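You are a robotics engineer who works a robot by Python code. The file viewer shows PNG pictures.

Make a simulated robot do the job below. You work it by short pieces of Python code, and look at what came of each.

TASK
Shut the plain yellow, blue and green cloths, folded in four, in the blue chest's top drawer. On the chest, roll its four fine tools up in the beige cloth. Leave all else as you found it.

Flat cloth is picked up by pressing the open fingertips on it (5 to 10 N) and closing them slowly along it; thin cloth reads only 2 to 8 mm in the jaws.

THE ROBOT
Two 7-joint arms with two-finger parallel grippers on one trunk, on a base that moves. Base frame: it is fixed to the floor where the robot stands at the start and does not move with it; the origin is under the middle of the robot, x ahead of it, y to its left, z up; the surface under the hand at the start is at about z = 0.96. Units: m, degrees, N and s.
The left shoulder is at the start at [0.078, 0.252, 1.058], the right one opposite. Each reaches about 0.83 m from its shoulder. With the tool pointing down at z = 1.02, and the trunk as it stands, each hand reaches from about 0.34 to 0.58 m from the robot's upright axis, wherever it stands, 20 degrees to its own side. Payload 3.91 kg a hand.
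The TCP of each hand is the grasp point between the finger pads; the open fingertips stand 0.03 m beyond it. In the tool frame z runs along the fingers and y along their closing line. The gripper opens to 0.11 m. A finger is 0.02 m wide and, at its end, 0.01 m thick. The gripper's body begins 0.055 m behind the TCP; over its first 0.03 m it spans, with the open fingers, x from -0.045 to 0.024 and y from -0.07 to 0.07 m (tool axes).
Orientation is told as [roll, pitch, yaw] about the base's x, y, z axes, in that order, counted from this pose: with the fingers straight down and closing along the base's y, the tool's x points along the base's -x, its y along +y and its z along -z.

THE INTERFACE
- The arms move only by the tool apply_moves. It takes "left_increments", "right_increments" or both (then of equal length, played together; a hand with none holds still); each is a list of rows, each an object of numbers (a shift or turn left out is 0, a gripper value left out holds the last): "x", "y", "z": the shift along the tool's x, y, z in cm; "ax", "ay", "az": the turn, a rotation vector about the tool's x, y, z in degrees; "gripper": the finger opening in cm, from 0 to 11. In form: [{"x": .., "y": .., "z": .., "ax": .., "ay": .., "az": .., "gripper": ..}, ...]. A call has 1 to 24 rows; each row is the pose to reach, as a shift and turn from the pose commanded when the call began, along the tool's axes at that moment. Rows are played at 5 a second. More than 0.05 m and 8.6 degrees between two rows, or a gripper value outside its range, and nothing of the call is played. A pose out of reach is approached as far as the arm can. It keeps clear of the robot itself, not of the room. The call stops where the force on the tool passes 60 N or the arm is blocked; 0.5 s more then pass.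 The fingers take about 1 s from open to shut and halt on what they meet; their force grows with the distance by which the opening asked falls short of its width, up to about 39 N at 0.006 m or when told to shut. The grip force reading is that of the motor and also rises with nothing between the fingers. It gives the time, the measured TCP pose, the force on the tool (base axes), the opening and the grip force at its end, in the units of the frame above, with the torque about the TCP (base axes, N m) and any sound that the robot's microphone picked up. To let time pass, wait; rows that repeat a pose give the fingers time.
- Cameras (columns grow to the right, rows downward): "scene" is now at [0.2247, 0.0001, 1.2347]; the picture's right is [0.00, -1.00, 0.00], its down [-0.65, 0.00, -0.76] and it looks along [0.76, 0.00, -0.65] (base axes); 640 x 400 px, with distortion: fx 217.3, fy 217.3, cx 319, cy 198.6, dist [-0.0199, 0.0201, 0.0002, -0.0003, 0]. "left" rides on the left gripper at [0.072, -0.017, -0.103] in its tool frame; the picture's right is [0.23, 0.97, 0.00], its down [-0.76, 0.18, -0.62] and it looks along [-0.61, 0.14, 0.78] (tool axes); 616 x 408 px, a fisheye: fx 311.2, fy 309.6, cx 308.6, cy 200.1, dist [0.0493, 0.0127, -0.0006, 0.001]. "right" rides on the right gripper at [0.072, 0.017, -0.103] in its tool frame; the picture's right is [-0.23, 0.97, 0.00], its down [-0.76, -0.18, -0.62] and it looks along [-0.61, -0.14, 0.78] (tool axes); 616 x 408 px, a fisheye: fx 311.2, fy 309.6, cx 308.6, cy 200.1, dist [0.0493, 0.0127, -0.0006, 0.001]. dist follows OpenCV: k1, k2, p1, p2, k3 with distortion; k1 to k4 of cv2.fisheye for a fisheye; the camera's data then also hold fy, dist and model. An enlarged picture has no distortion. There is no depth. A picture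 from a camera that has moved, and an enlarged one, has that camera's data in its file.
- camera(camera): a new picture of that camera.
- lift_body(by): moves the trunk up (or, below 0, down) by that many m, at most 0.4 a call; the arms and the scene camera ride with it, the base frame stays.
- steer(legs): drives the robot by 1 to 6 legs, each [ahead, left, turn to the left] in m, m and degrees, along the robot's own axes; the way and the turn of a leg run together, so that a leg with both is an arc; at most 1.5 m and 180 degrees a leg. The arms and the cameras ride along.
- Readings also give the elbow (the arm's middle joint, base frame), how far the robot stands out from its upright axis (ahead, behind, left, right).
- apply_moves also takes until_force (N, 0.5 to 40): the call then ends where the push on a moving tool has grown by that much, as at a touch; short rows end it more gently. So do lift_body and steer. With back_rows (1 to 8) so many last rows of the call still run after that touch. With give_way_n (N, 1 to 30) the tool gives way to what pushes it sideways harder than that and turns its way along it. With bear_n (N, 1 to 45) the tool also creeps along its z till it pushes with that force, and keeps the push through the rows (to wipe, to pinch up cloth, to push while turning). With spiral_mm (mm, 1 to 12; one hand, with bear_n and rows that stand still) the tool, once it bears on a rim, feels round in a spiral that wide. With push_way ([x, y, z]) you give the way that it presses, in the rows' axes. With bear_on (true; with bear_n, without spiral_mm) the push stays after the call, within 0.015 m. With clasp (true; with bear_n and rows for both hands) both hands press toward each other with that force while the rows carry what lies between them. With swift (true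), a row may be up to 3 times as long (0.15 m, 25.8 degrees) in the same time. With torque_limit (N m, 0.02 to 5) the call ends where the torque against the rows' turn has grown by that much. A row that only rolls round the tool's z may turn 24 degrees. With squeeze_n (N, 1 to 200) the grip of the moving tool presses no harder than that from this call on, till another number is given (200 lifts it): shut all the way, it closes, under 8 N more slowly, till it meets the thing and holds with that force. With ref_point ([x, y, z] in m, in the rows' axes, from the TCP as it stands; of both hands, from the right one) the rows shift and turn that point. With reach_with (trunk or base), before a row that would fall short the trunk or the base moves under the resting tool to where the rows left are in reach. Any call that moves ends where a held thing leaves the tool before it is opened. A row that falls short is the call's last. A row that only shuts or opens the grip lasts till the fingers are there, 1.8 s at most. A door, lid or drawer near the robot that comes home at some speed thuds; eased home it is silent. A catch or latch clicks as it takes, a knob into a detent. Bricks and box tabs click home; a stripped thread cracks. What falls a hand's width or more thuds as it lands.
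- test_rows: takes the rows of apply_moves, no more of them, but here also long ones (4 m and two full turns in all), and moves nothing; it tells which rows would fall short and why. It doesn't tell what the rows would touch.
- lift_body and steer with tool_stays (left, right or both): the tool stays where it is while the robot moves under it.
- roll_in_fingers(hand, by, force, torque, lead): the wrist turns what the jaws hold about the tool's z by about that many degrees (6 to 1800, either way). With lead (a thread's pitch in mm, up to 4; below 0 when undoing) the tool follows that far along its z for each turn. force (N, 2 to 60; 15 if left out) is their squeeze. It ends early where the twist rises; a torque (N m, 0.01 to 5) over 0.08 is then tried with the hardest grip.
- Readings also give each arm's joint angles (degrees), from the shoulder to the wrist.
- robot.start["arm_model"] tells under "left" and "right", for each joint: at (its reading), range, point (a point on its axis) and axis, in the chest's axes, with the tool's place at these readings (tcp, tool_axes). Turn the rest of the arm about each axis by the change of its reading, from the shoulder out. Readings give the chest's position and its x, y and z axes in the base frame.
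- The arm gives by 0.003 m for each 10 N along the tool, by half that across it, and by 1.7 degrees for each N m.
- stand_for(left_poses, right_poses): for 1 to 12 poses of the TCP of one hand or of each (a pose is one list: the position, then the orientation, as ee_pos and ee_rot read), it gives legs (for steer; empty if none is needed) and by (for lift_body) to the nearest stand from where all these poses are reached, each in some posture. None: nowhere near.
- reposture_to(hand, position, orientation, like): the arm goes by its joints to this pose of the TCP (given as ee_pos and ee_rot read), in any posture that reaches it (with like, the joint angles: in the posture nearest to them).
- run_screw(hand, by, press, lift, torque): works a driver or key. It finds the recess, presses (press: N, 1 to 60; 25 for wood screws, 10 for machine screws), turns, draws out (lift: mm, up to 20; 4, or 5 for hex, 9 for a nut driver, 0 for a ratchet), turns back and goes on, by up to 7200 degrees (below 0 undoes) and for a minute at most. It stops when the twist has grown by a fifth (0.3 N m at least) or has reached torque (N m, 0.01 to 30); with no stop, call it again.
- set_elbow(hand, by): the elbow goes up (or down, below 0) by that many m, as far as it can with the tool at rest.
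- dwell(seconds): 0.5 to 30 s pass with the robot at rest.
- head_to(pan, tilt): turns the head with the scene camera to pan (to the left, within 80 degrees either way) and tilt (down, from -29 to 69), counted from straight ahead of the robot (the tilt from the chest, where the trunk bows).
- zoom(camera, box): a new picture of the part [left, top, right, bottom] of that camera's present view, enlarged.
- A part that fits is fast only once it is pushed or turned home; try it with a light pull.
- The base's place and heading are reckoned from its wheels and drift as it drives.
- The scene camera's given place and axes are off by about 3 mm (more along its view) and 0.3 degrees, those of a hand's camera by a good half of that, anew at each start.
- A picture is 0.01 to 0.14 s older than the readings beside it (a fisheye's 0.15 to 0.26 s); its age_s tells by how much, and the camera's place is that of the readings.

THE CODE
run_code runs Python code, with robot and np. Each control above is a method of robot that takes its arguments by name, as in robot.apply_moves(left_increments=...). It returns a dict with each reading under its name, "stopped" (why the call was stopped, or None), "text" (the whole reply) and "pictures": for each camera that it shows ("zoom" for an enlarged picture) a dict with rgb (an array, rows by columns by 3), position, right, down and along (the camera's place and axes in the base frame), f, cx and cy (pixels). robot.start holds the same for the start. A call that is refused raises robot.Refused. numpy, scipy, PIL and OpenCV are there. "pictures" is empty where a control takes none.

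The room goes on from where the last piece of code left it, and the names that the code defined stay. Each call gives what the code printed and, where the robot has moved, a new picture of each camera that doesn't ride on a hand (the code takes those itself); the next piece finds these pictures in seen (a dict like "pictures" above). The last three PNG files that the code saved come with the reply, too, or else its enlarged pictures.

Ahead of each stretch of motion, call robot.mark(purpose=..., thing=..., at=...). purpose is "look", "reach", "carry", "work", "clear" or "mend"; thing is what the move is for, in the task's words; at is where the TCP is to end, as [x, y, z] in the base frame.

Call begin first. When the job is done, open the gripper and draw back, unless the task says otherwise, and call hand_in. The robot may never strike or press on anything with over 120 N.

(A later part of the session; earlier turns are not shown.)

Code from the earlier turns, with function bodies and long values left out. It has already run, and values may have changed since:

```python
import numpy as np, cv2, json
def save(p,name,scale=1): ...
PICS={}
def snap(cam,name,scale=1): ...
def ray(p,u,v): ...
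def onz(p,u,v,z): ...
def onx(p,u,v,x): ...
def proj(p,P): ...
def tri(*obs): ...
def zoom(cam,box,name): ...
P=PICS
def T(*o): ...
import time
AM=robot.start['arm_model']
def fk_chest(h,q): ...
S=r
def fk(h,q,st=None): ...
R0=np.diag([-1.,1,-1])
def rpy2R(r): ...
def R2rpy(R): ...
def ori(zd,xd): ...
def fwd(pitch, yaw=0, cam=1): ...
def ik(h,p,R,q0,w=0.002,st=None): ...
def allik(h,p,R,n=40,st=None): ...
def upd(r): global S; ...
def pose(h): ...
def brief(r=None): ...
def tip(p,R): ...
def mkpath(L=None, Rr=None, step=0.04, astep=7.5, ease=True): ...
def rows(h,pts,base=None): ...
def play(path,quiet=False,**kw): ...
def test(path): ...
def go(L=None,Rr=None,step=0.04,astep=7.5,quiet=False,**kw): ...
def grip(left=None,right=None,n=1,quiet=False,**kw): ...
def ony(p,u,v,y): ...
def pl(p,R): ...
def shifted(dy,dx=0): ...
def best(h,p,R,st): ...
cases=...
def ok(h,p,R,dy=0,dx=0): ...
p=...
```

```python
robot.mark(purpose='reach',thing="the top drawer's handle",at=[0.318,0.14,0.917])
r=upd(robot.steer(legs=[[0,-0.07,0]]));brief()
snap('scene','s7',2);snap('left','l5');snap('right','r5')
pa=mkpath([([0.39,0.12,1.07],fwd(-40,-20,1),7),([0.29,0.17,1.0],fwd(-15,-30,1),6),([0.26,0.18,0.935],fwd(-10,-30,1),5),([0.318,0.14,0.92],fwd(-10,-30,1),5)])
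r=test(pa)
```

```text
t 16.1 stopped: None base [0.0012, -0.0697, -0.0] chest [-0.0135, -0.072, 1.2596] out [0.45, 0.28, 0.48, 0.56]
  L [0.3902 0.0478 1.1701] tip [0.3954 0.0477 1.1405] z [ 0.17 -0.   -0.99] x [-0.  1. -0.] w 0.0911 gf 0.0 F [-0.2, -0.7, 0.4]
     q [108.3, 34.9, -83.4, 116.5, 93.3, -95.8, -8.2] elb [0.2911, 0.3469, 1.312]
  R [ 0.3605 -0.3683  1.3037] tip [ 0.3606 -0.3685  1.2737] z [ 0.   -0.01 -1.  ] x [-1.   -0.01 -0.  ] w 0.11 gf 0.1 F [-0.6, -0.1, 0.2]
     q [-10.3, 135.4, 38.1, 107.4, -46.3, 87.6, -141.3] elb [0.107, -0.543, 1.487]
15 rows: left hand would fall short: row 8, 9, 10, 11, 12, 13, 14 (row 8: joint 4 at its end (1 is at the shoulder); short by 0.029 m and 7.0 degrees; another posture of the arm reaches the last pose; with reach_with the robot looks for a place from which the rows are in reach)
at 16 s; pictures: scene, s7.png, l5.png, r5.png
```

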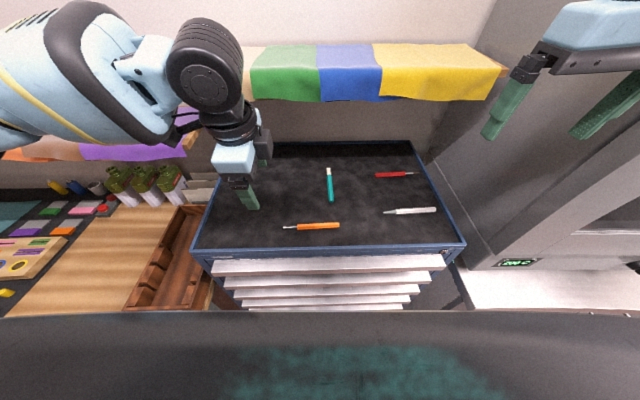

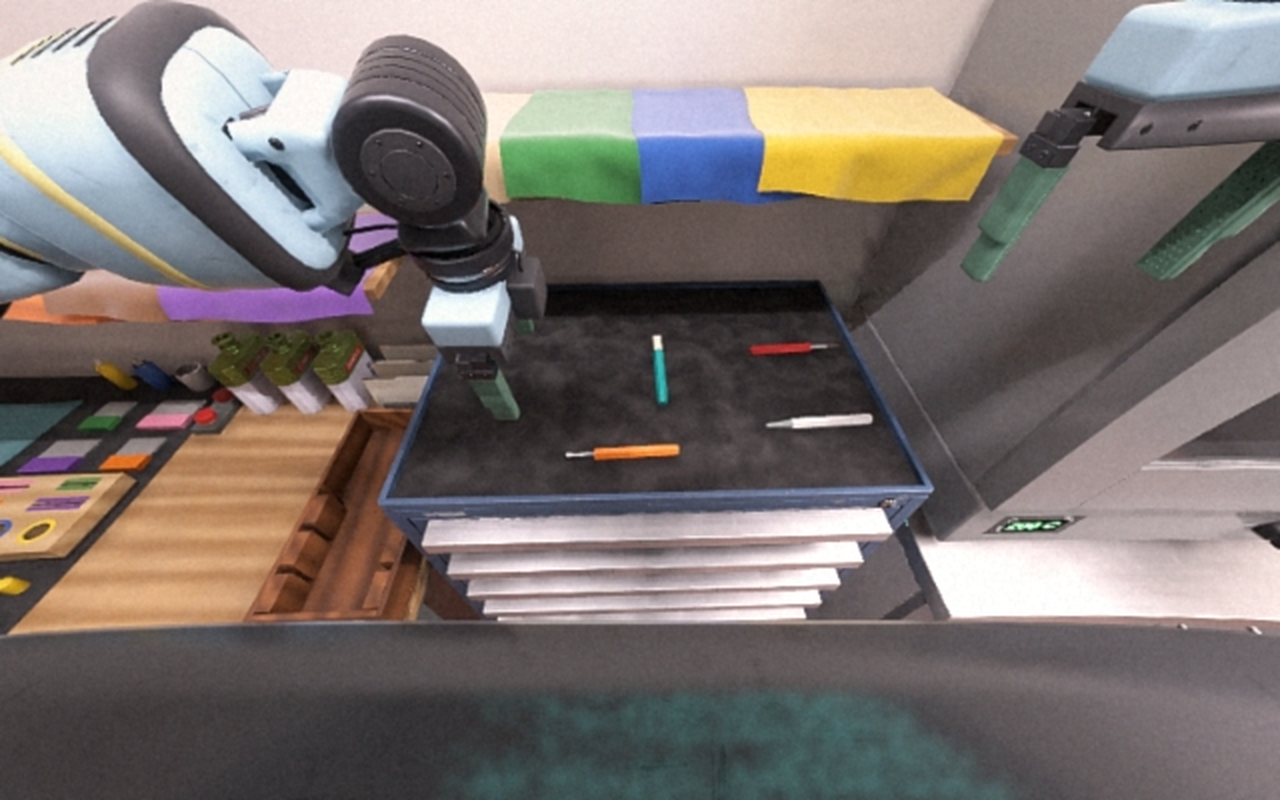

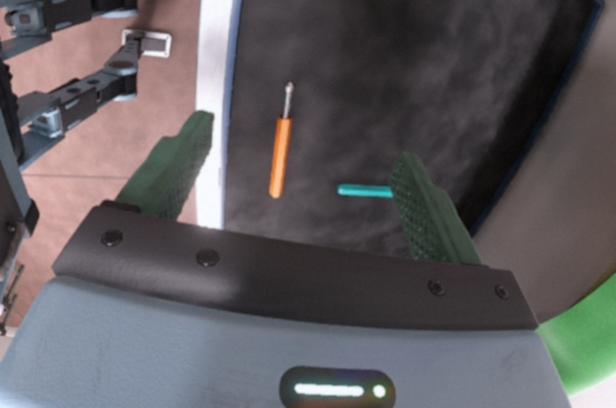

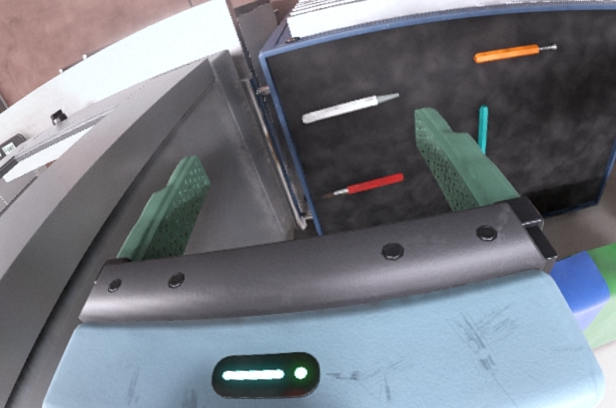

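```python
pa=mkpath([([0.43,0.10,1.08],fwd(-35,-15,1),7),([0.33,0.15,1.035],fwd(0,-30,1),6),([0.268,0.175,0.97],fwd(0,-30,1),6),([0.265,0.172,0.922],fwd(0,-30,1),6)])
r=test(pa)
if 'every row' in r['text']:
    play(pa);snap('left','l6',2)
```

```text
16 rows: every row is in reach
t 19.6 stopped: None base [0.0012, -0.0698, -0.0] chest [-0.0139, -0.0709, 1.2598] out [0.41, 0.28, 0.63, 0.55]
  L [0.2647 0.1721 0.9217] tip [0.2907 0.1571 0.9217] z [ 0.87 -0.5  -0.  ] x [0.5  0.87 0.  ] w 0.0601 gf 0.1 F [0.7, -3.5, 1.5]
     q [39.5, 71.0, -108.4, 122.9, -96.1, -63.0, 44.8] elb [0.069, 0.4862, 1.137]
  R [ 0.3603 -0.3674  1.3041] tip [ 0.3604 -0.3676  1.2741] z [ 0.   -0.01 -1.  ] x [-1.   -0.01 -0.  ] w 0.11 gf 0.0 F [-0.2, -0.4, -0.3]
     q [-10.4, 135.4, 38.1, 107.4, -46.3, 87.5, -141.4] elb [0.107, -0.543, 1.487]
  ! left joints allow a turn about the tool's z of: [210.0, -120.0]
at 20 s; pictures: scene, l6.png
```

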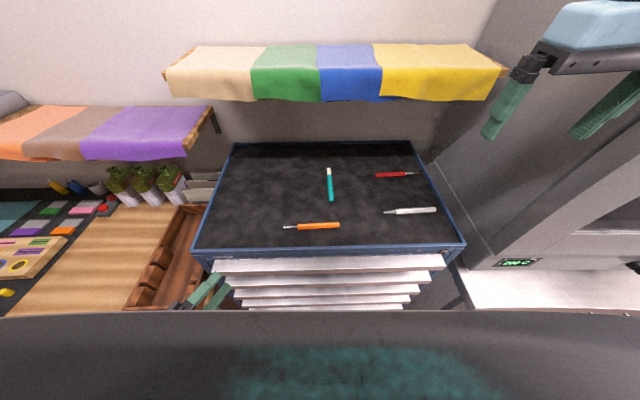

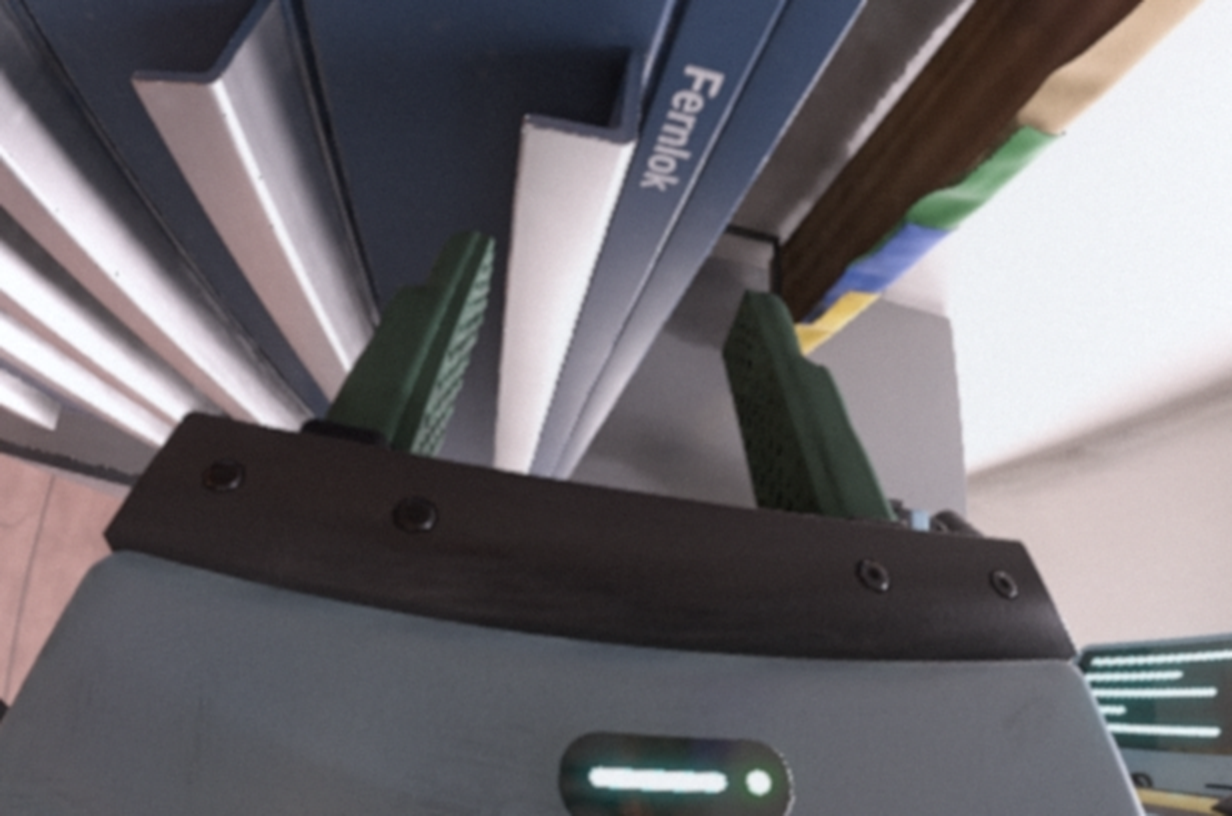

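```python
print(T(('l6',636,142,2),('s7',421,543,2),('s5',480,543,2)))
print(T(('l6',526,119,2),('s7',425,552,2),('s5',484,552,2)))
print(T(('l6',643,50,2),('s7',428,519,2),('s5',486,519,2)))
print(T(('l6',222,82,2),('s7',447,571,2),('s5',498,571,2)))
p=P['l6']
for u,v in [(636,142),(526,119),(530,470),(497,460)]: print(onx(p,u/2,v/2,0.311))
print('green bl',T(('l6',1064,132,2),('s7',507,197,2),('s1',548,479,2)))
snap('scene','s8');zoom('scene',[155,35,335,115],'z4');zoom('scene',[330,35,510,115],'z5')
```

```text
(array([0.3154, 0.194 , 0.9203]), [0.0074, 0.0043, 0.0031])
(array([0.3135, 0.1962, 0.8965]), [0.0077, 0.0052, 0.0028])
(array([0.348 , 0.1949, 0.9191]), [0.0078, 0.0051, 0.0028])
(array([0.3149, 0.1947, 0.8257]), [0.0083, 0.0045, 0.0039])
[0.311  0.1894 0.9164]
[0.311  0.1894 0.8922]
[ 0.311  -0.1052  0.9136]
[ 0.311  -0.0944  0.8918]
green bl (array([0.5701, 0.0748, 1.2375]), [0.0085, 0.0039, 0.0046])
at 20 s; pictures: s8.png, z4.png, z5.png
```

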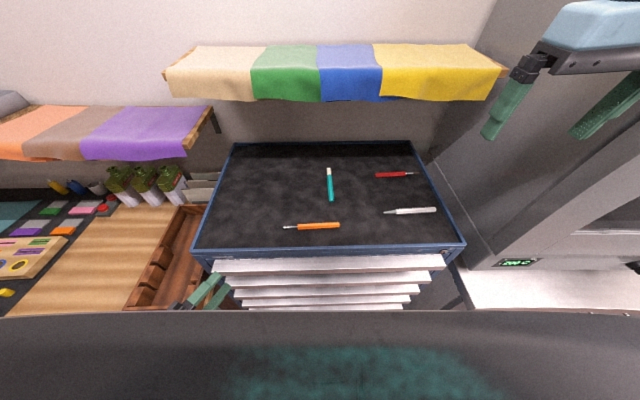

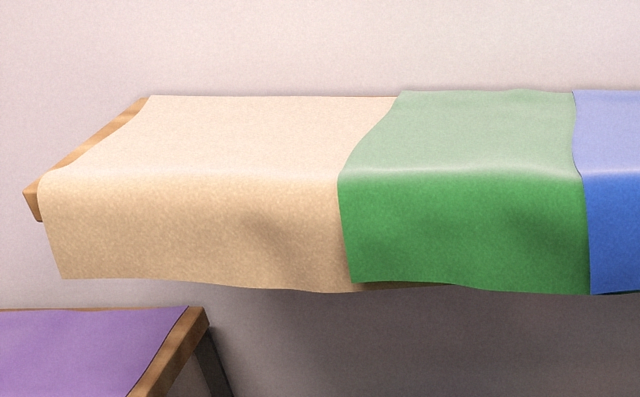

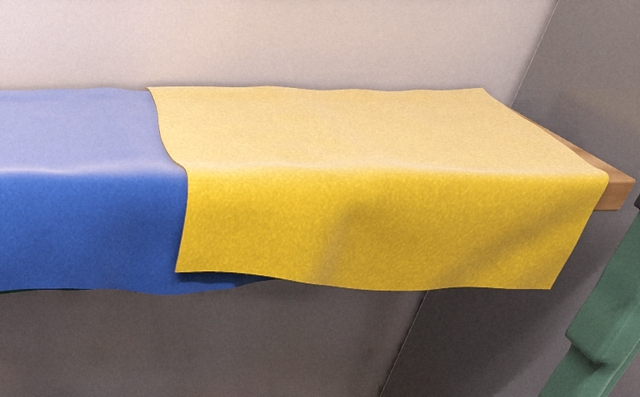

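```python
go([([0.282,0.16,0.905],None,5.5),([0.307,0.146,0.904],None,4.5)],step=0.025,quiet=True)
grip(left=0)
robot.mark(purpose='work',thing='the top drawer',at=[0.13,0.142,0.904])
p0,Rh=pose('left')
DD=np.array([-1,-0.024,0])
go([(p0+DD*0.025,None,0)],step=0.01,until_force=28)
```

```text
t 21.6 stopped: None base [0.0012, -0.0698, -0.0] chest [-0.0148, -0.0715, 1.2601] out [0.41, 0.28, 0.61, 0.55]
  L [0.3079 0.1466 0.9114] tip [0.3339 0.1316 0.9117] z [ 0.87 -0.5   0.01] x [0.5  0.87 0.01] w 0.0239 gf 38.7 F [-0.9, -0.6, 22.4]
     q [41.6, 64.5, -104.5, 118.7, -90.3, -59.6, 43.0] elb [0.0942, 0.469, 1.1121]
  R [ 0.3598 -0.3676  1.3032] tip [ 0.3599 -0.3678  1.2732] z [ 0.   -0.01 -1.  ] x [-1.   -0.01 -0.  ] w 0.11 gf 0.1 F [-0.2, -0.1, -0.1]
     q [-10.6, 135.5, 38.1, 107.3, -46.3, 87.4, -141.4] elb [0.108, -0.543, 1.4871]
  ! left joints allow a turn about the tool's z of: [210.0, -120.0]
t 23.1 stopped: None base [0.0011, -0.0698, -0.0] chest [-0.0135, -0.0715, 1.2591] out [0.41, 0.28, 0.61, 0.56]
  L [0.2858 0.1459 0.912 ] tip [0.3118 0.1309 0.9122] z [ 0.87 -0.5   0.01] x [0.5  0.87 0.01] w 0.0239 gf 38.6 F [4.4, -1.0, 22.0]
     q [40.8, 65.4, -106.8, 120.7, -91.8, -62.2, 41.3] elb [0.0881, 0.472, 1.113]
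  R [ 0.3597 -0.3677  1.3041] tip [ 0.3598 -0.3679  1.2741] z [ 0.   -0.01 -1.  ] x [-1.   -0.01 -0.  ] w 0.11 gf 0.0 F [-0.2, -0.3, -0.2]
     q [-10.0, 135.4, 38.2, 107.4, -46.3, 87.7, -141.3] elb [0.107, -0.5441, 1.4862]
  ! left joints allow a turn about the tool's z of: [210.0, -130.0]
at 23 s; pictures: scene
```

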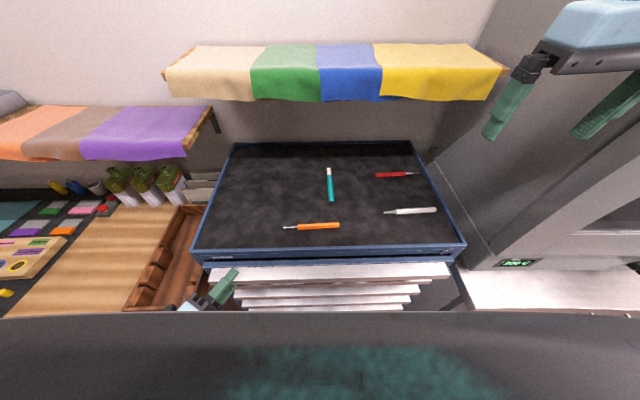

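```python
def snap(cam,name,scale=1,wait=0.35):
    if wait: time.sleep(wait)
    p=robot.camera(camera=cam)['pictures'][cam]
    PICS[name]=p
    save(p,name,scale)
    return p
p0,Rh=pose('left')
pa=mkpath([(p0+DD*0.02+[0,0,0.008],None,0),(p0+DD*0.135+[0,0,0.008],None,0)],step=0.02)
r=test(pa)
if 'every row' in r['text']:
    play(pa);snap('left','l7',2);snap('scene','s9',2)
```

```text
8 rows: every row is in reach
t 25.0 stopped: None base [0.0012, -0.0698, -0.0] chest [-0.0133, -0.0714, 1.2597] out [0.41, 0.28, 0.62, 0.55]
  L [0.1487 0.1419 0.9133] tip [0.1747 0.1269 0.9132] z [ 0.87 -0.5  -0.  ] x [0.5  0.87 0.01] w 0.0236 gf 39.2 F [3.4, -7.7, -3.9]
     q [26.2, 66.1, -115.6, 125.2, -105.1, -76.1, 32.6] elb [0.0441, 0.474, 1.1011]
  R [ 0.3604 -0.3676  1.3044] tip [ 0.3605 -0.3678  1.2744] z [ 0.   -0.01 -1.  ] x [-1.   -0.01 -0.  ] w 0.11 gf 0.1 F [0.3, 0.0, -0.2]
     q [-10.3, 135.4, 38.1, 107.4, -46.3, 87.5, -141.4] elb [0.107, -0.5429, 1.487]
  ! left joints allow a turn about the tool's z of: [200.0, -140.0]
at 25 s; pictures: scene, l7.png, s9.png
```

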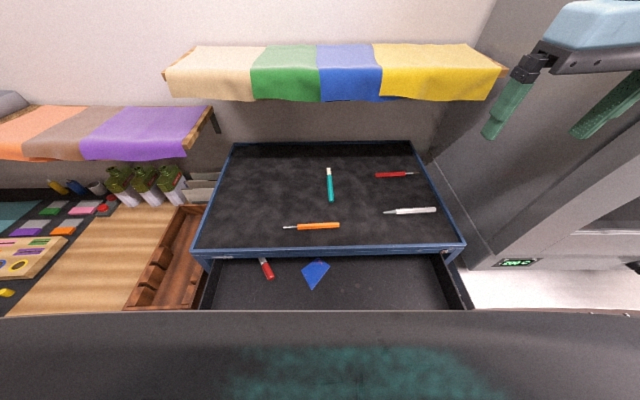

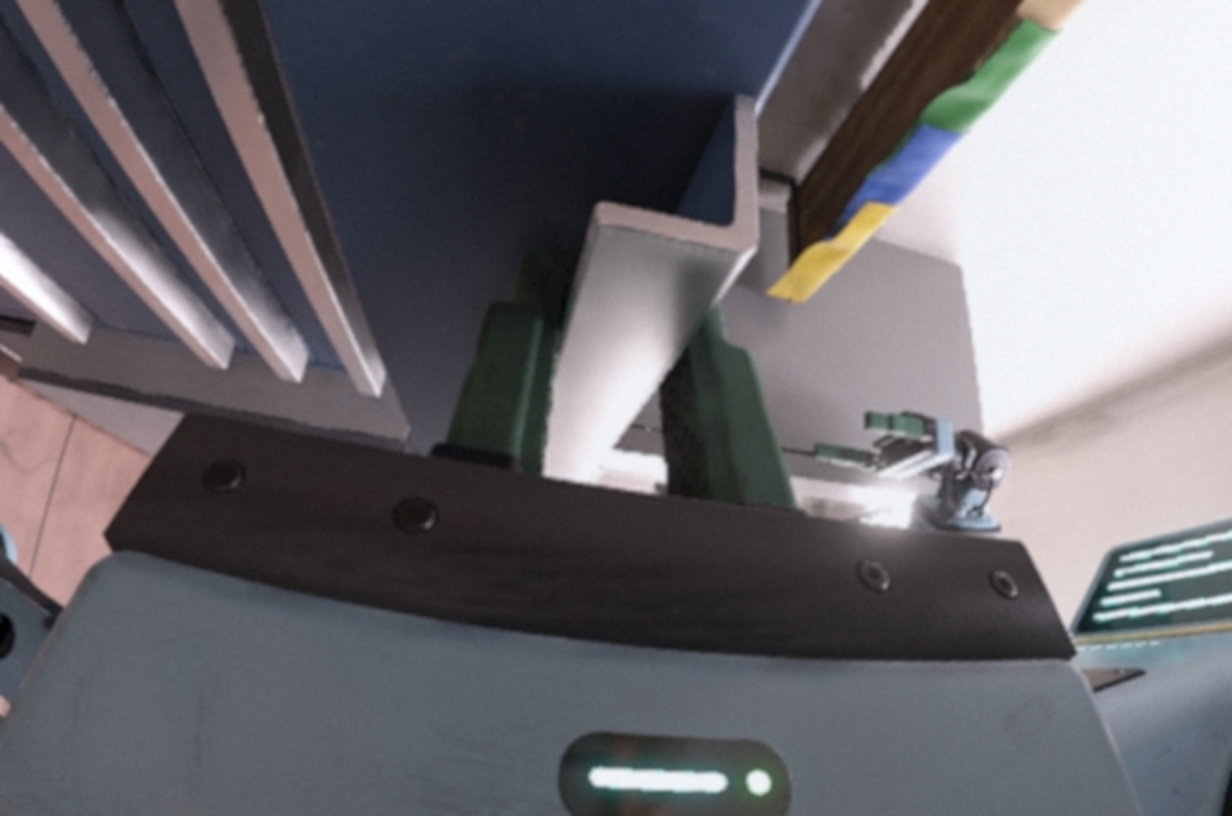

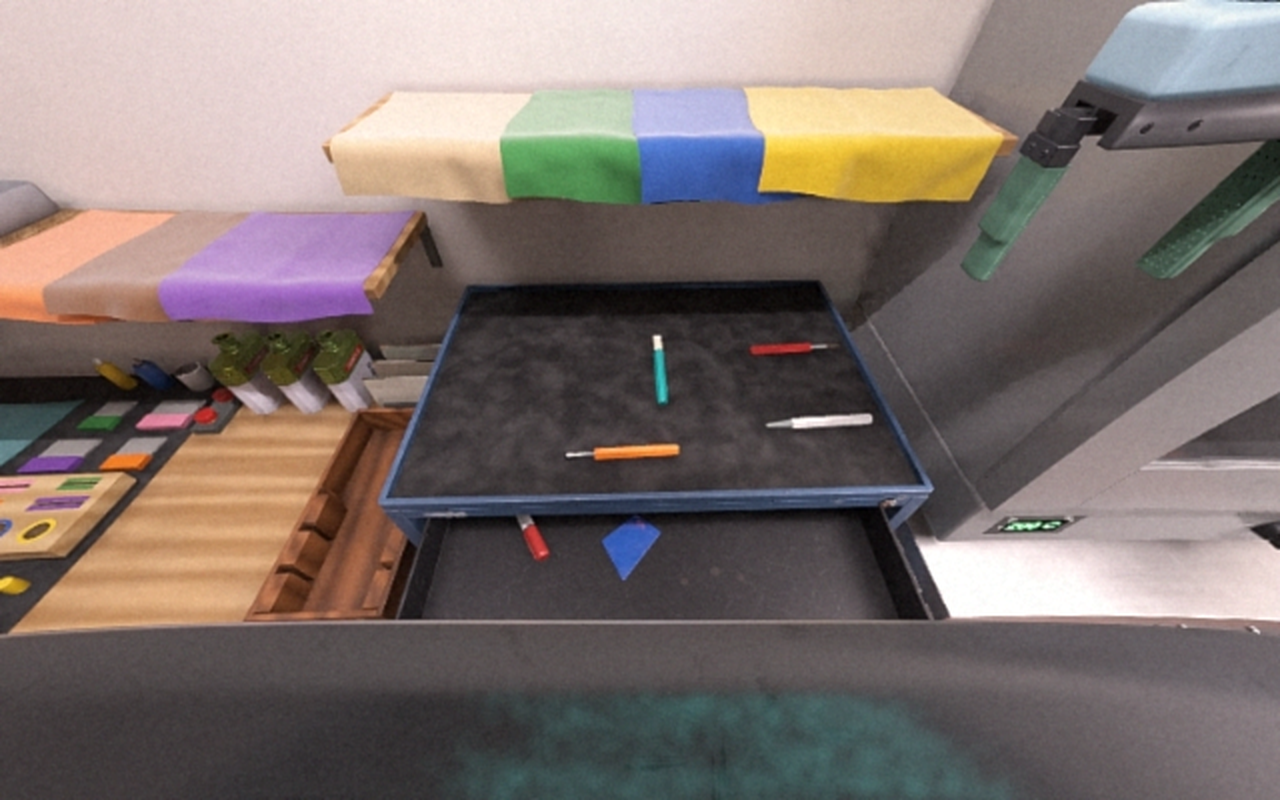

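```python
p0,Rh=pose('left')
go([(p0+DD*0.022+[0,0.0015,0],None,0)],step=0.012,quiet=True)
print(pose('left')[0],S['left_wrist_force'])
HANDLE=pose('left')
robot.mark(purpose='clear',thing="the top drawer's handle",at=[0.07,0.19,0.93])
grip(left=5,quiet=True)
p0,Rh=pose('left')
go([(p0-Rh[:,2]*0.055,None,5)],step=0.03)
snap('left','l8',2);snap('scene','s10',2)
p=P['s10']
for z in [0.84,0.86]:
    print([onz(p,u/2,v/2,z) for u,v in [(540,580),(623,605),(425,615),(893,615)]])
```

```text
[0.1262 0.1412 0.9137] [3.3, -11.6, -5.0]
t 27.7 stopped: None base [0.0012, -0.0698, -0.0] chest [-0.0135, -0.0712, 1.2597] out [0.41, 0.28, 0.63, 0.55]
  L [0.0775 0.1719 0.9145] tip [0.1035 0.1569 0.9146] z [ 0.87 -0.5   0.  ] x [0.5  0.87 0.  ] w 0.0499 gf 0.1 F [0.8, -3.5, 1.3]
     q [17.9, 68.5, -119.5, 121.4, -115.2, -84.7, 34.6] elb [0.0169, 0.481, 1.1099]
  R [ 0.3604 -0.3674  1.3039] tip [ 0.3605 -0.3676  1.2739] z [ 0.   -0.01 -1.  ] x [-1.   -0.01 -0.  ] w 0.11 gf 0.0 F [-0.1, -0.5, -0.2]
     q [-10.4, 135.4, 38.1, 107.4, -46.3, 87.5, -141.4] elb [0.107, -0.5429, 1.487]
  ! left joints allow a turn about the tool's z of: [210.0, -140.0]
[array([0.3013, 0.0614, 0.84  ]), array([ 0.2698, -0.0513,  0.84  ]), array([0.2571, 0.2021, 0.84  ]), array([ 0.2578, -0.3977,  0.84  ])]
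[array([0.2944, 0.0569, 0.86  ]), array([ 0.2639, -0.0519,  0.86  ]), array([0.2517, 0.193 , 0.86  ]), array([ 0.2523, -0.3868,  0.86  ])]
at 28 s; pictures: scene, l8.png, s10.png
```

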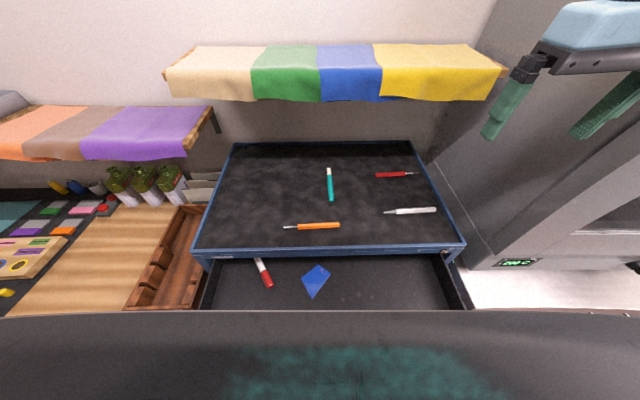

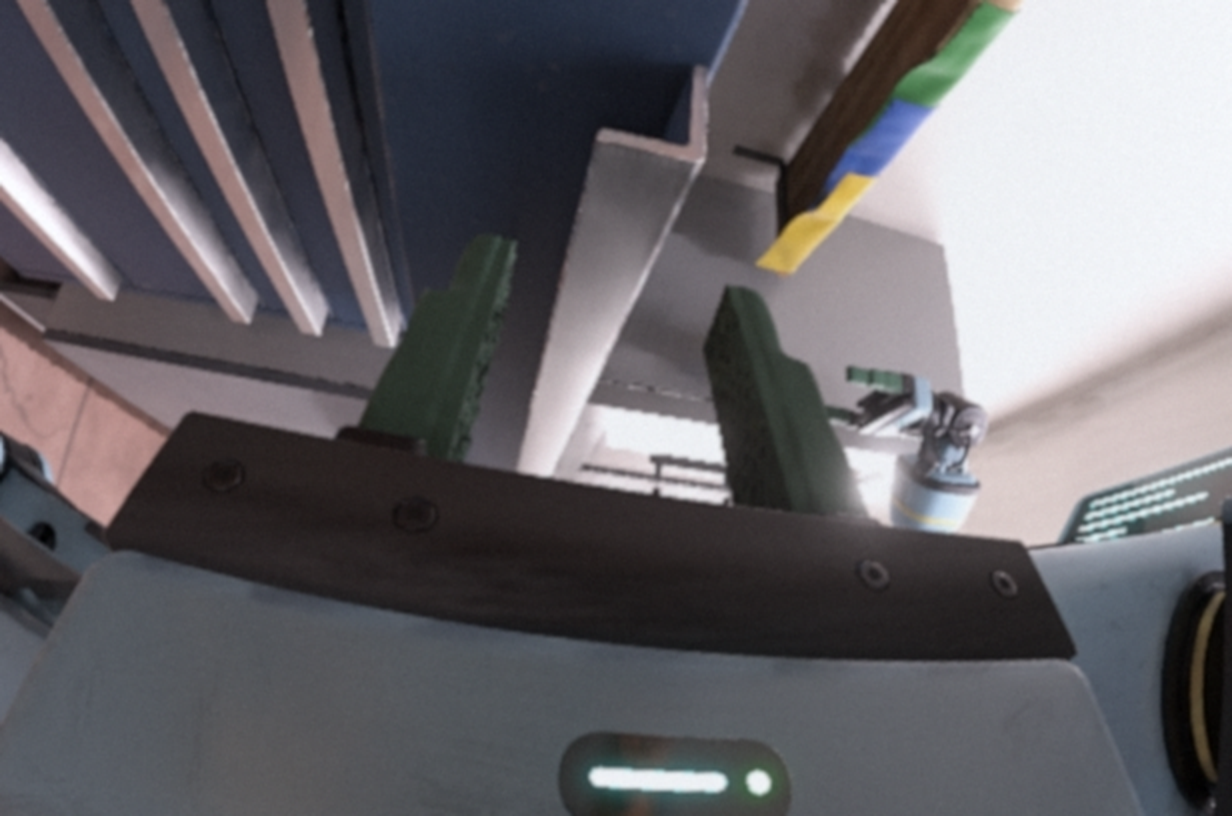

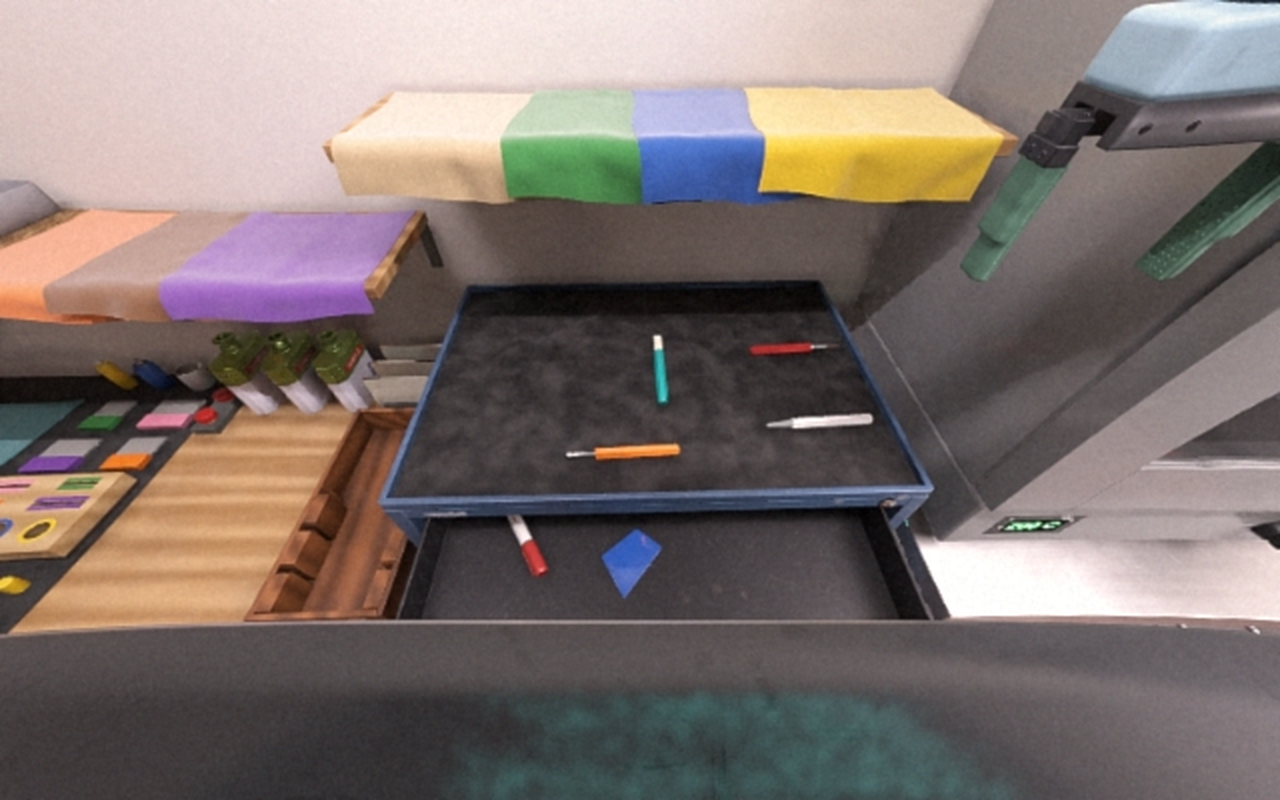

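```python
def boxd(p,lo,hi):
    d=np.maximum(np.maximum(np.array(lo)-p,p-np.array(hi)),0);return np.linalg.norm(d,axis=-1)
OBS={'oven':([0.34,-1.2,0.75],[0.9,-0.5,1.66]),'shelf':([0.595,-0.48,1.26],[0.85,0.27,1.29]),'flaps':([0.58,-0.47,1.215],[0.61,0.26,1.29]),
     'chest':([0.35,-0.435,0],[0.82,0.25,0.97]),'drawer':([0.128,-0.41,0.84],[0.36,0.22,0.935]),'counter':([0.26,-2,0],[0.9,-0.49,0.8]),'bench':([0.25,0.26,0],[0.9,1.5,0.78]),'shelfL':([0.5,0.29,1.02],[0.85,1.2,1.12])}
def spheres(h,q,st=None):
    p,R,pts,_=fk(h,q,st);sh,el,wr=pts[1],pts[3],pts[5];o=[]
    for t in np.linspace(0.4,1,4): o.append(('upper',sh+(el-sh)*t,0.055))
    for t in np.linspace(0.2,0.8,4): o.append(('fore',el+(wr-el)*t,0.062))
    o.append(('wrist',wr,0.048));o.append(('flange',p-0.125*R[:,2],0.04))
    for y in (-0.045,0,0.045): o.append(('body',p+R@[-0.01,y,-0.085],0.04))
    o.append(('cam',p+R@[0.072,0.017*(1 if h=='right' else -1),-0.115],0.028))
    o.append(('fing',p+R@[0,0,0.015],0.015))
    return o
def clear(h,qs,st=None,show=0.06):
    res={}
    for i,q in enumerate(qs):
        for nm,c,r in spheres(h,q,st):
            for k,(lo,hi) in OBS.items():
                d=boxd(c,lo,hi)-r
                if d<res.get(k,(9,))[0]: res[k]=(round(float(d),3),nm,i)
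    return {k:v for k,v in res.items() if v[0]<show}
q0=np.array(S['right_joint angles'])
for tgt,Rt in [([0.50,-0.345,1.19],fwd(35,-10,-1)),([0.48,-0.32,1.24],fwd(10,-5,-1))]:
  for like in [[56,54,-65,103,-67,-66,24],[40,50,-40,110,-70,-40,20],[70,60,-90,110,-60,-70,20]]:
    q1,e=ik('right',np.array(tgt),Rt,np.array(like,float))
    qs=np.linspace(q0,q1,21)
    tc=np.array([fk('right',q)[0] for q in qs])
    print(np.round(q1),round(e,4),fk('right',q1)[2][3].round(2),clear('right',qs),tc[[5,10,15]].round(2).tolist())
pa=mkpath(Rr=[([0.40,-0.33,1.30],fwd(-60,0,-1),8),([0.47,-0.33,1.24],fwd(-10,-5,-1),6),([0.50,-0.345,1.19],fwd(35,-10,-1),5)])
r=test(pa)
pl_=mkpath(L=[([0.09,0.26,1.0],fwd(10,-30,1),5),([0.27,0.24,1.09],fwd(20,-30,1),5),([0.46,-0.03,1.18],fwd(30,-25,1),5)])
r=test(pl_)
```

```text
[ 52.  52. -67. 118. -68. -74.  13.] 0.0 [ 0.17 -0.57  1.1 ] {'oven': (-0.048, 'wrist', 4), 'flaps': (0.029, 'fing', 15)} [[0.44, -0.45, 1.27], [0.5, -0.49, 1.24], [0.52, -0.45, 1.2]]
[ 32.  43. -41. 118. -74. -58.   7.] 0.0 [ 0.13 -0.53  1.03] {'oven': (-0.048, 'wrist', 5), 'flaps': (0.037, 'fing', 16), 'chest': (0.049, 'fore', 20), 'drawer': (0.059, 'fore', 20)} [[0.44, -0.44, 1.26], [0.49, -0.47, 1.22], [0.52, -0.44, 1.19]]
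[ 68.  55. -87. 118. -63. -84.  17.] 0.0 [ 0.19 -0.58  1.15] {'oven': (-0.048, 'wrist', 14), 'flaps': (0.026, 'fing', 15)} [[0.44, -0.46, 1.28], [0.5, -0.51, 1.24], [0.53, -0.46, 1.2]]
[ 67.  58. -66. 137. -22. -78.  -8.] 0.0 [ 0.19 -0.59  1.16] {'oven': (-0.04, 'body', 10), 'flaps': (0.057, 'fing', 17)} [[0.41, -0.4, 1.3], [0.46, -0.42, 1.31], [0.49, -0.4, 1.29]]
[ 51.  51. -48. 137. -23. -74. -19.] 0.0 [ 0.17 -0.57  1.11] {'oven': (-0.032, 'body', 11)} [[0.41, -0.39, 1.29], [0.46, -0.4, 1.31], [0.49, -0.4, 1.29]]
[ 82.  60. -83. 137. -21. -81.   0.] 0.0 [ 0.19 -0.6   1.21] {'oven': (-0.04, 'flange', 8), 'flaps': (0.055, 'fing', 17)} [[0.41, -0.41, 1.3], [0.46, -0.43, 1.31], [0.49, -0.4, 1.28]]
27 rows: right hand would fall short: row 9, 10, 11, 12, 13, 14, 15, 16, 17, 18, 19, 20, 21, 22, 23, 24 (row 9: joint 1, 6, 7 at its end (1 is at the shoulder); short by 0.006 m and 9.0 degrees; another posture of the arm reaches the last pose; with reach_with the robot looks for a place from which the rows are in reach)
19 rows: every row is in reach
at 28 s; pictures: scene
```

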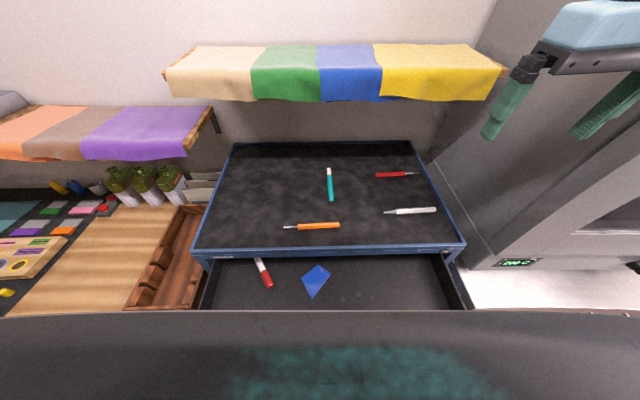

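```python
out=[]
for tgt in [[0.45,-0.22,1.2],[0.45,-0.15,1.2],[0.42,-0.1,1.2],[0.42,-0.18,1.15],[0.45,-0.2,1.12]]:
 for Rt,nm in [(fwd(25,20,-1),'25,20'),(fwd(0,25,-1),'0,25'),(fwd(25,40,-1),'25,40'),(fwd(-30,25,-1),'-30,25')]:
  for like in [[56,54,-65,103,-67,-66,24],[35,30,-30,110,-50,-30,-10]]:
    q1,e=ik('right',np.array(tgt),Rt,np.array(like,float))
    if e>0.01 or q1[3]>138: continue
    qs=np.linspace(q0,q1,21)
    c=clear('right',qs,show=0.2)
    out.append((min(v[0] for v in c.values()),tgt,nm,np.round(q1).tolist(),fk('right',q1)[2][3].round(2).tolist(),c.get('oven')))
out.sort(key=lambda x:-x[0])
for o in out[:12]: print(o)
```

```text
(-0.032, [0.42, -0.1, 1.2], '0,25', [74.0, 33.0, -80.0, 138.0, -13.0, -76.0, -13.0], [0.28, -0.48, 1.14], (-0.032, 'wrist', 4))
(-0.033, [0.45, -0.15, 1.2], '0,25', [76.0, 45.0, -79.0, 137.0, -11.0, -65.0, -9.0], [0.25, -0.54, 1.17], (-0.033, 'flange', 7))
(-0.035, [0.45, -0.15, 1.2], '0,25', [49.0, 35.0, -51.0, 137.0, -6.0, -61.0, -35.0], [0.21, -0.49, 1.05], (-0.035, 'wrist', 4))
(-0.035, [0.45, -0.2, 1.12], '-30,25', [53.0, 43.0, -48.0, 135.0, 27.0, -74.0, -44.0], [0.2, -0.53, 1.09], (-0.035, 'body', 10))
(-0.036, [0.45, -0.22, 1.2], '-30,25', [83.0, 54.0, -65.0, 135.0, 44.0, -69.0, -32.0], [0.22, -0.58, 1.21], (-0.036, 'body', 10))
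(-0.036, [0.45, -0.2, 1.12], '-30,25', [79.0, 52.0, -78.0, 135.0, 27.0, -64.0, -24.0], [0.22, -0.57, 1.19], (-0.036, 'body', 9))
(-0.04, [0.45, -0.22, 1.2], '25,20', [57.0, 52.0, -73.0, 132.0, -57.0, -57.0, 13.0], [0.18, -0.57, 1.12], (-0.04, 'wrist', 4))
(-0.04, [0.45, -0.22, 1.2], '25,40', [59.0, 60.0, -72.0, 127.0, -75.0, -36.0, 45.0], [0.16, -0.6, 1.14], (-0.04, 'wrist', 4))
(-0.04, [0.45, -0.22, 1.2], '-30,25', [62.0, 43.0, -40.0, 135.0, 41.0, -82.0, -47.0], [0.23, -0.54, 1.13], (-0.04, 'body', 10))
(-0.04, [0.45, -0.15, 1.2], '-30,25', [84.0, 39.0, -67.0, 132.0, 38.0, -79.0, -28.0], [0.28, -0.51, 1.2], (-0.04, 'body', 9))
(-0.04, [0.45, -0.15, 1.2], '-30,25', [63.0, 28.0, -44.0, 132.0, 31.0, -92.0, -46.0], [0.27, -0.46, 1.1], (-0.04, 'body', 8))
(-0.04, [0.42, -0.1, 1.2], '0,25', [47.0, 23.0, -54.0, 138.0, -13.0, -70.0, -41.0], [0.22, -0.43, 1.02], (-0.04, 'wrist', 4))
at 28 s; pictures: none, as the robot has not moved
```

```python
OBS['torso']=([-0.15,-0.24,0.9],[0.12,0.10,1.34]);OBS['head']=([-0.08,-0.16,1.35],[0.13,0.02,1.55])
rs=np.random.RandomState(0);out=[]
for i in range(1500):
    q1=np.array([rs.uniform(-10,70),rs.uniform(45,75),rs.uniform(-80,10),rs.uniform(120,139),rs.uniform(-70,10),rs.uniform(-65,-20),0])
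    p,R,pts,_=fk('right',q1)
    if not(0.33<p[0]<0.5 and -0.36<p[1]<-0.15 and 1.1<p[2]<1.35): continue
    # roll so that the camera is to the right
    b=max(np.arange(-170,170,10),key=lambda a:-fk('right',np.r_[q1[:6],a])[1][1,0]);q1[6]=b
    c=clear('right',np.linspace(q0,q1,13),show=0.3)
    c={k:v for k,v in c.items() if not(k=='torso' and v[1]=='upper')}
    R=fk('right',q1)[1]
    out.append((min(v[0] for v in c.values()),np.round(q1).tolist(),p.round(2).tolist(),R[:,2].round(2).tolist(),{k:v for k,v in c.items() if v[0]<0.07}))
out.sort(key=lambda x:-x[0])
print(len(out))
for o in out[:10]: print(o)
```

```text
171
(-0.017, [59.0, 71.0, -47.0, 138.0, -10.0, -49.0, -10.0], [0.47, -0.34, 1.3], [0.95, 0.2, 0.23], {'oven': (-0.017, 'body', 7)})
(-0.019, [61.0, 73.0, -51.0, 136.0, -1.0, -38.0, -10.0], [0.47, -0.32, 1.26], [0.93, 0.36, 0.08], {'oven': (-0.019, 'wrist', 3)})
(-0.02, [50.0, 71.0, -39.0, 135.0, 3.0, -39.0, -20.0], [0.48, -0.34, 1.26], [0.95, 0.31, 0.08], {'oven': (-0.02, 'wrist', 4)})
(-0.021, [63.0, 57.0, -50.0, 139.0, -18.0, -49.0, -20.0], [0.45, -0.25, 1.33], [0.86, 0.35, 0.38], {'oven': (-0.021, 'wrist', 3)})
(-0.021, [24.0, 69.0, -15.0, 138.0, -27.0, -29.0, 0.0], [0.44, -0.35, 1.29], [0.87, 0.35, 0.36], {'oven': (-0.021, 'wrist', 5)})
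(-0.021, [67.0, 51.0, -54.0, 138.0, -13.0, -45.0, -20.0], [0.44, -0.19, 1.33], [0.8, 0.5, 0.34], {'oven': (-0.021, 'wrist', 3)})
(-0.022, [49.0, 57.0, -34.0, 137.0, -18.0, -41.0, -20.0], [0.46, -0.29, 1.33], [0.85, 0.31, 0.42], {'oven': (-0.022, 'wrist', 3)})
(-0.023, [47.0, 56.0, -31.0, 135.0, -5.0, -33.0, -30.0], [0.46, -0.27, 1.32], [0.83, 0.44, 0.35], {'oven': (-0.023, 'wrist', 3)})
(-0.024, [62.0, 56.0, -54.0, 138.0, -42.0, -36.0, -10.0], [0.42, -0.21, 1.34], [0.66, 0.52, 0.55], {'oven': (-0.024, 'wrist', 3)})
(-0.024, [25.0, 58.0, -11.0, 138.0, -19.0, -22.0, -20.0], [0.43, -0.33, 1.31], [0.8, 0.41, 0.44], {'oven': (-0.024, 'wrist', 4)})
at 28 s; pictures: none, as the robot has not moved
```

```python
out=[]
for st_ in [[0.33,-0.22,1.28],[0.30,-0.25,1.28],[0.36,-0.15,1.28],[0.30,-0.18,1.25],[0.27,-0.28,1.28]]:
  for Rs,n0 in [(R0,'down'),(ori([0.4,0.4,-0.8],[-1,0,0]),'tilt')]:
    qs0,e=ik('right',np.array(st_),Rs,q0)
    if e>0.01 or qs0[3]>139: continue
    for tgt in [[0.46,-0.28,1.2],[0.45,-0.2,1.2],[0.44,-0.22,1.27]]:
     for Rt,nm in [(fwd(25,15,-1),'25,15'),(fwd(10,25,-1),'10,25')]:
      for like in [[56,54,-65,103,-67,-66,24],[35,45,-30,110,-40,-30,-10]]:
        q1,e=ik('right',np.array(tgt),Rt,np.array(like,float))
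        if e>0.01 or q1[3]>139: continue
        c=clear('right',np.linspace(qs0,q1,15),show=0.3)
        c={k:v for k,v in c.items() if not(k=='torso' and v[1]=='upper')}
        out.append((min(v[0] for v in c.values()),st_,n0,np.round(qs0).tolist(),tgt,nm,np.round(q1).tolist(),{k:v for k,v in c.items() if v[0]<0.07}))
out.sort(key=lambda x:-x[0])
for o in out[:10]: print(o)
print(clear('right',[q0],show=0.2))
```

```text
(0.039, [0.33, -0.22, 1.28], 'tilt', [-5.0, 134.0, 42.0, 134.0, -56.0, 42.0, -108.0], [0.44, -0.22, 1.27], '25,15', [39.0, 37.0, -40.0, 139.0, -35.0, -50.0, -24.0], {'oven': (0.039, 'wrist', 7)})
(0.034, [0.33, -0.22, 1.28], 'tilt', [-5.0, 134.0, 42.0, 134.0, -56.0, 42.0, -108.0], [0.45, -0.2, 1.2], '10,25', [41.0, 45.0, -47.0, 137.0, -20.0, -46.0, -23.0], {'oven': (0.034, 'wrist', 8)})
(0.032, [0.33, -0.22, 1.28], 'tilt', [-5.0, 134.0, 42.0, 134.0, -56.0, 42.0, -108.0], [0.44, -0.22, 1.27], '25,15', [66.0, 51.0, -71.0, 139.0, -41.0, -66.0, -1.0], {'oven': (0.032, 'body', 7)})
(0.029, [0.33, -0.22, 1.28], 'tilt', [-5.0, 134.0, 42.0, 134.0, -56.0, 42.0, -108.0], [0.45, -0.2, 1.2], '10,25', [68.0, 54.0, -77.0, 137.0, -29.0, -55.0, 2.0], {'oven': (0.029, 'body', 7)})
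(0.023, [0.27, -0.28, 1.28], 'down', [-4.0, 140.0, 43.0, 127.0, -38.0, 77.0, -124.0], [0.44, -0.22, 1.27], '25,15', [66.0, 51.0, -71.0, 139.0, -41.0, -66.0, -1.0], {'oven': (0.023, 'wrist', 8)})
(0.021, [0.33, -0.22, 1.28], 'tilt', [-5.0, 134.0, 42.0, 134.0, -56.0, 42.0, -108.0], [0.46, -0.28, 1.2], '10,25', [35.0, 60.0, -37.0, 135.0, -21.0, -33.0, -10.0], {'oven': (0.021, 'cam', 11)})
(0.021, [0.27, -0.28, 1.28], 'down', [-4.0, 140.0, 43.0, 127.0, -38.0, 77.0, -124.0], [0.44, -0.22, 1.27], '25,15', [39.0, 37.0, -40.0, 139.0, -35.0, -50.0, -24.0], {'oven': (0.021, 'wrist', 7)})
(0.017, [0.33, -0.22, 1.28], 'tilt', [-5.0, 134.0, 42.0, 134.0, -56.0, 42.0, -108.0], [0.46, -0.28, 1.2], '25,15', [21.0, 41.0, -28.0, 131.0, -51.0, -32.0, -7.0], {'oven': (0.017, 'wrist', 8), 'drawer': (0.064, 'fore', 14)})
(0.017, [0.33, -0.22, 1.28], 'tilt', [-5.0, 134.0, 42.0, 134.0, -56.0, 42.0, -108.0], [0.45, -0.2, 1.2], '25,15', [28.0, 31.0, -41.0, 131.0, -52.0, -41.0, -17.0], {'oven': (0.017, 'wrist', 7), 'drawer': (0.019, 'fore', 14)})
(0.017, [0.36, -0.15, 1.28], 'tilt', [-19.0, 144.0, 56.0, 127.0, -64.0, 42.0, -95.0], [0.44, -0.22, 1.27], '25,15', [39.0, 37.0, -40.0, 139.0, -35.0, -50.0, -24.0], {'oven': (0.017, 'body', 8)})
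{'oven': (0.04, 'fore', 0), 'flaps': (0.192, 'body', 0), 'torso': (0.117, 'upper', 0), 'head': (0.196, 'upper', 0)}
at 28 s; pictures: none, as the robot has not moved
```

```python
rs=np.random.RandomState(0);out=[]
for st_,zd in [([0.33,-0.22,1.28],[0.4,0.4,-0.8]),([0.33,-0.19,1.30],[0.45,0.6,-0.66]),([0.35,-0.2,1.30],[0.6,0.5,-0.6])]:
    qs0,e=ik('right',np.array(st_),ori(zd,[-1,-0.3,0]),q0)
    print(st_,np.round(qs0),e)
    for i in range(500):
        q1=np.array([rs.uniform(0,50),rs.uniform(30,60),rs.uniform(-45,10),rs.uniform(132,139),rs.uniform(-60,10),rs.uniform(-50,-20),-30])
        p,R,pts,_=fk('right',q1)
        if not(0.36<p[0]<0.5 and -0.33<p[1]<-0.15 and 1.15<p[2]<1.32): continue
        q1[6]=max(np.arange(-100,60,10),key=lambda a:-fk('right',np.r_[q1[:6],a])[1][1,0])
        c=clear('right',np.linspace(qs0,q1,13),show=0.3)
        c={k:v for k,v in c.items() if not(k=='torso' and v[1]=='upper')}
        R=fk('right',q1)[1]
        out.append((min(v[0] for v in c.values()),st_,zd,np.round(q1).tolist(),p.round(2).tolist(),R[:,2].round(2).tolist(),pts[3].round(2).tolist(),{k:v for k,v in c.items() if v[0]<0.09}))
out.sort(key=lambda x:-x[0])
for o in out[:10]: print(o)
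```

```text
[0.33, -0.22, 1.28] [  -9.  131.   47.  134.  -60.   45. -122.] 3.85192029196904e-06
[0.33, -0.19, 1.3] [  -6.  131.   43.  137.  -60.   29. -113.] 6.568725777450144e-06
[0.35, -0.2, 1.3] [-15. 127.  55. 139. -89.  39. -93.] 9.296093554432409e-06
(0.05, [0.35, -0.2, 1.3], [0.6, 0.5, -0.6], [29.0, 43.0, -39.0, 139.0, -12.0, -21.0, -50.0], [0.39, -0.16, 1.2], [0.68, 0.68, 0.27], [0.12, -0.54, 1.03], {'oven': (0.05, 'wrist', 6), 'drawer': (0.077, 'fore', 12), 'torso': (0.074, 'cam', 0)})
(0.049, [0.35, -0.2, 1.3], [0.6, 0.5, -0.6], [39.0, 57.0, -45.0, 139.0, -36.0, -38.0, -10.0], [0.43, -0.24, 1.23], [0.85, 0.43, 0.32], [0.13, -0.59, 1.1], {'oven': (0.049, 'cam', 9), 'torso': (0.074, 'cam', 0)})
(0.049, [0.35, -0.2, 1.3], [0.6, 0.5, -0.6], [37.0, 47.0, -39.0, 138.0, 3.0, -31.0, -40.0], [0.42, -0.18, 1.2], [0.76, 0.64, 0.13], [0.14, -0.55, 1.06], {'oven': (0.049, 'wrist', 7), 'torso': (0.074, 'cam', 0)})
(0.049, [0.35, -0.2, 1.3], [0.6, 0.5, -0.6], [40.0, 46.0, -38.0, 138.0, -26.0, -38.0, -30.0], [0.44, -0.22, 1.27], [0.82, 0.41, 0.4], [0.16, -0.55, 1.06], {'oven': (0.049, 'wrist', 7), 'torso': (0.074, 'cam', 0)})
(0.048, [0.35, -0.2, 1.3], [0.6, 0.5, -0.6], [48.0, 42.0, -43.0, 137.0, -38.0, -31.0, -30.0], [0.41, -0.18, 1.32], [0.65, 0.52, 0.56], [0.19, -0.53, 1.07], {'oven': (0.048, 'wrist', 7), 'torso': (0.074, 'cam', 0)})
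(0.048, [0.35, -0.2, 1.3], [0.6, 0.5, -0.6], [9.0, 48.0, -27.0, 138.0, -54.0, -27.0, -10.0], [0.4, -0.27, 1.16], [0.86, 0.38, 0.33], [0.04, -0.56, 1.02], {'oven': (0.048, 'wrist', 6), 'chest': (0.076, 'body', 12), 'drawer': (0.071, 'fore', 12), 'torso': (0.074, 'cam', 0)})
(0.048, [0.35, -0.2, 1.3], [0.6, 0.5, -0.6], [37.0, 48.0, -40.0, 139.0, -24.0, -42.0, -30.0], [0.44, -0.23, 1.23], [0.88, 0.38, 0.27], [0.14, -0.56, 1.06], {'oven': (0.048, 'cam', 9), 'torso': (0.074, 'cam', 0)})
(0.047, [0.35, -0.2, 1.3], [0.6, 0.5, -0.6], [37.0, 47.0, -36.0, 139.0, -3.0, -35.0, -40.0], [0.44, -0.21, 1.22], [0.82, 0.54, 0.18], [0.14, -0.56, 1.06], {'oven': (0.047, 'cam', 9), 'torso': (0.074, 'cam', 0)})
(0.047, [0.35, -0.2, 1.3], [0.6, 0.5, -0.6], [38.0, 60.0, -45.0, 138.0, -37.0, -28.0, -10.0], [0.42, -0.23, 1.21], [0.78, 0.56, 0.27], [0.12, -0.6, 1.11], {'oven': (0.047, 'wrist', 7), 'torso': (0.074, 'cam', 0)})
(0.047, [0.35, -0.2, 1.3], [0.6, 0.5, -0.6], [39.0, 50.0, -28.0, 139.0, -15.0, -25.0, -30.0], [0.42, -0.24, 1.31], [0.72, 0.53, 0.45], [0.14, -0.57, 1.08], {'oven': (0.047, 'cam', 9), 'torso': (0.074, 'cam', 0)})
at 28 s; pictures: none, as the robot has not moved
```

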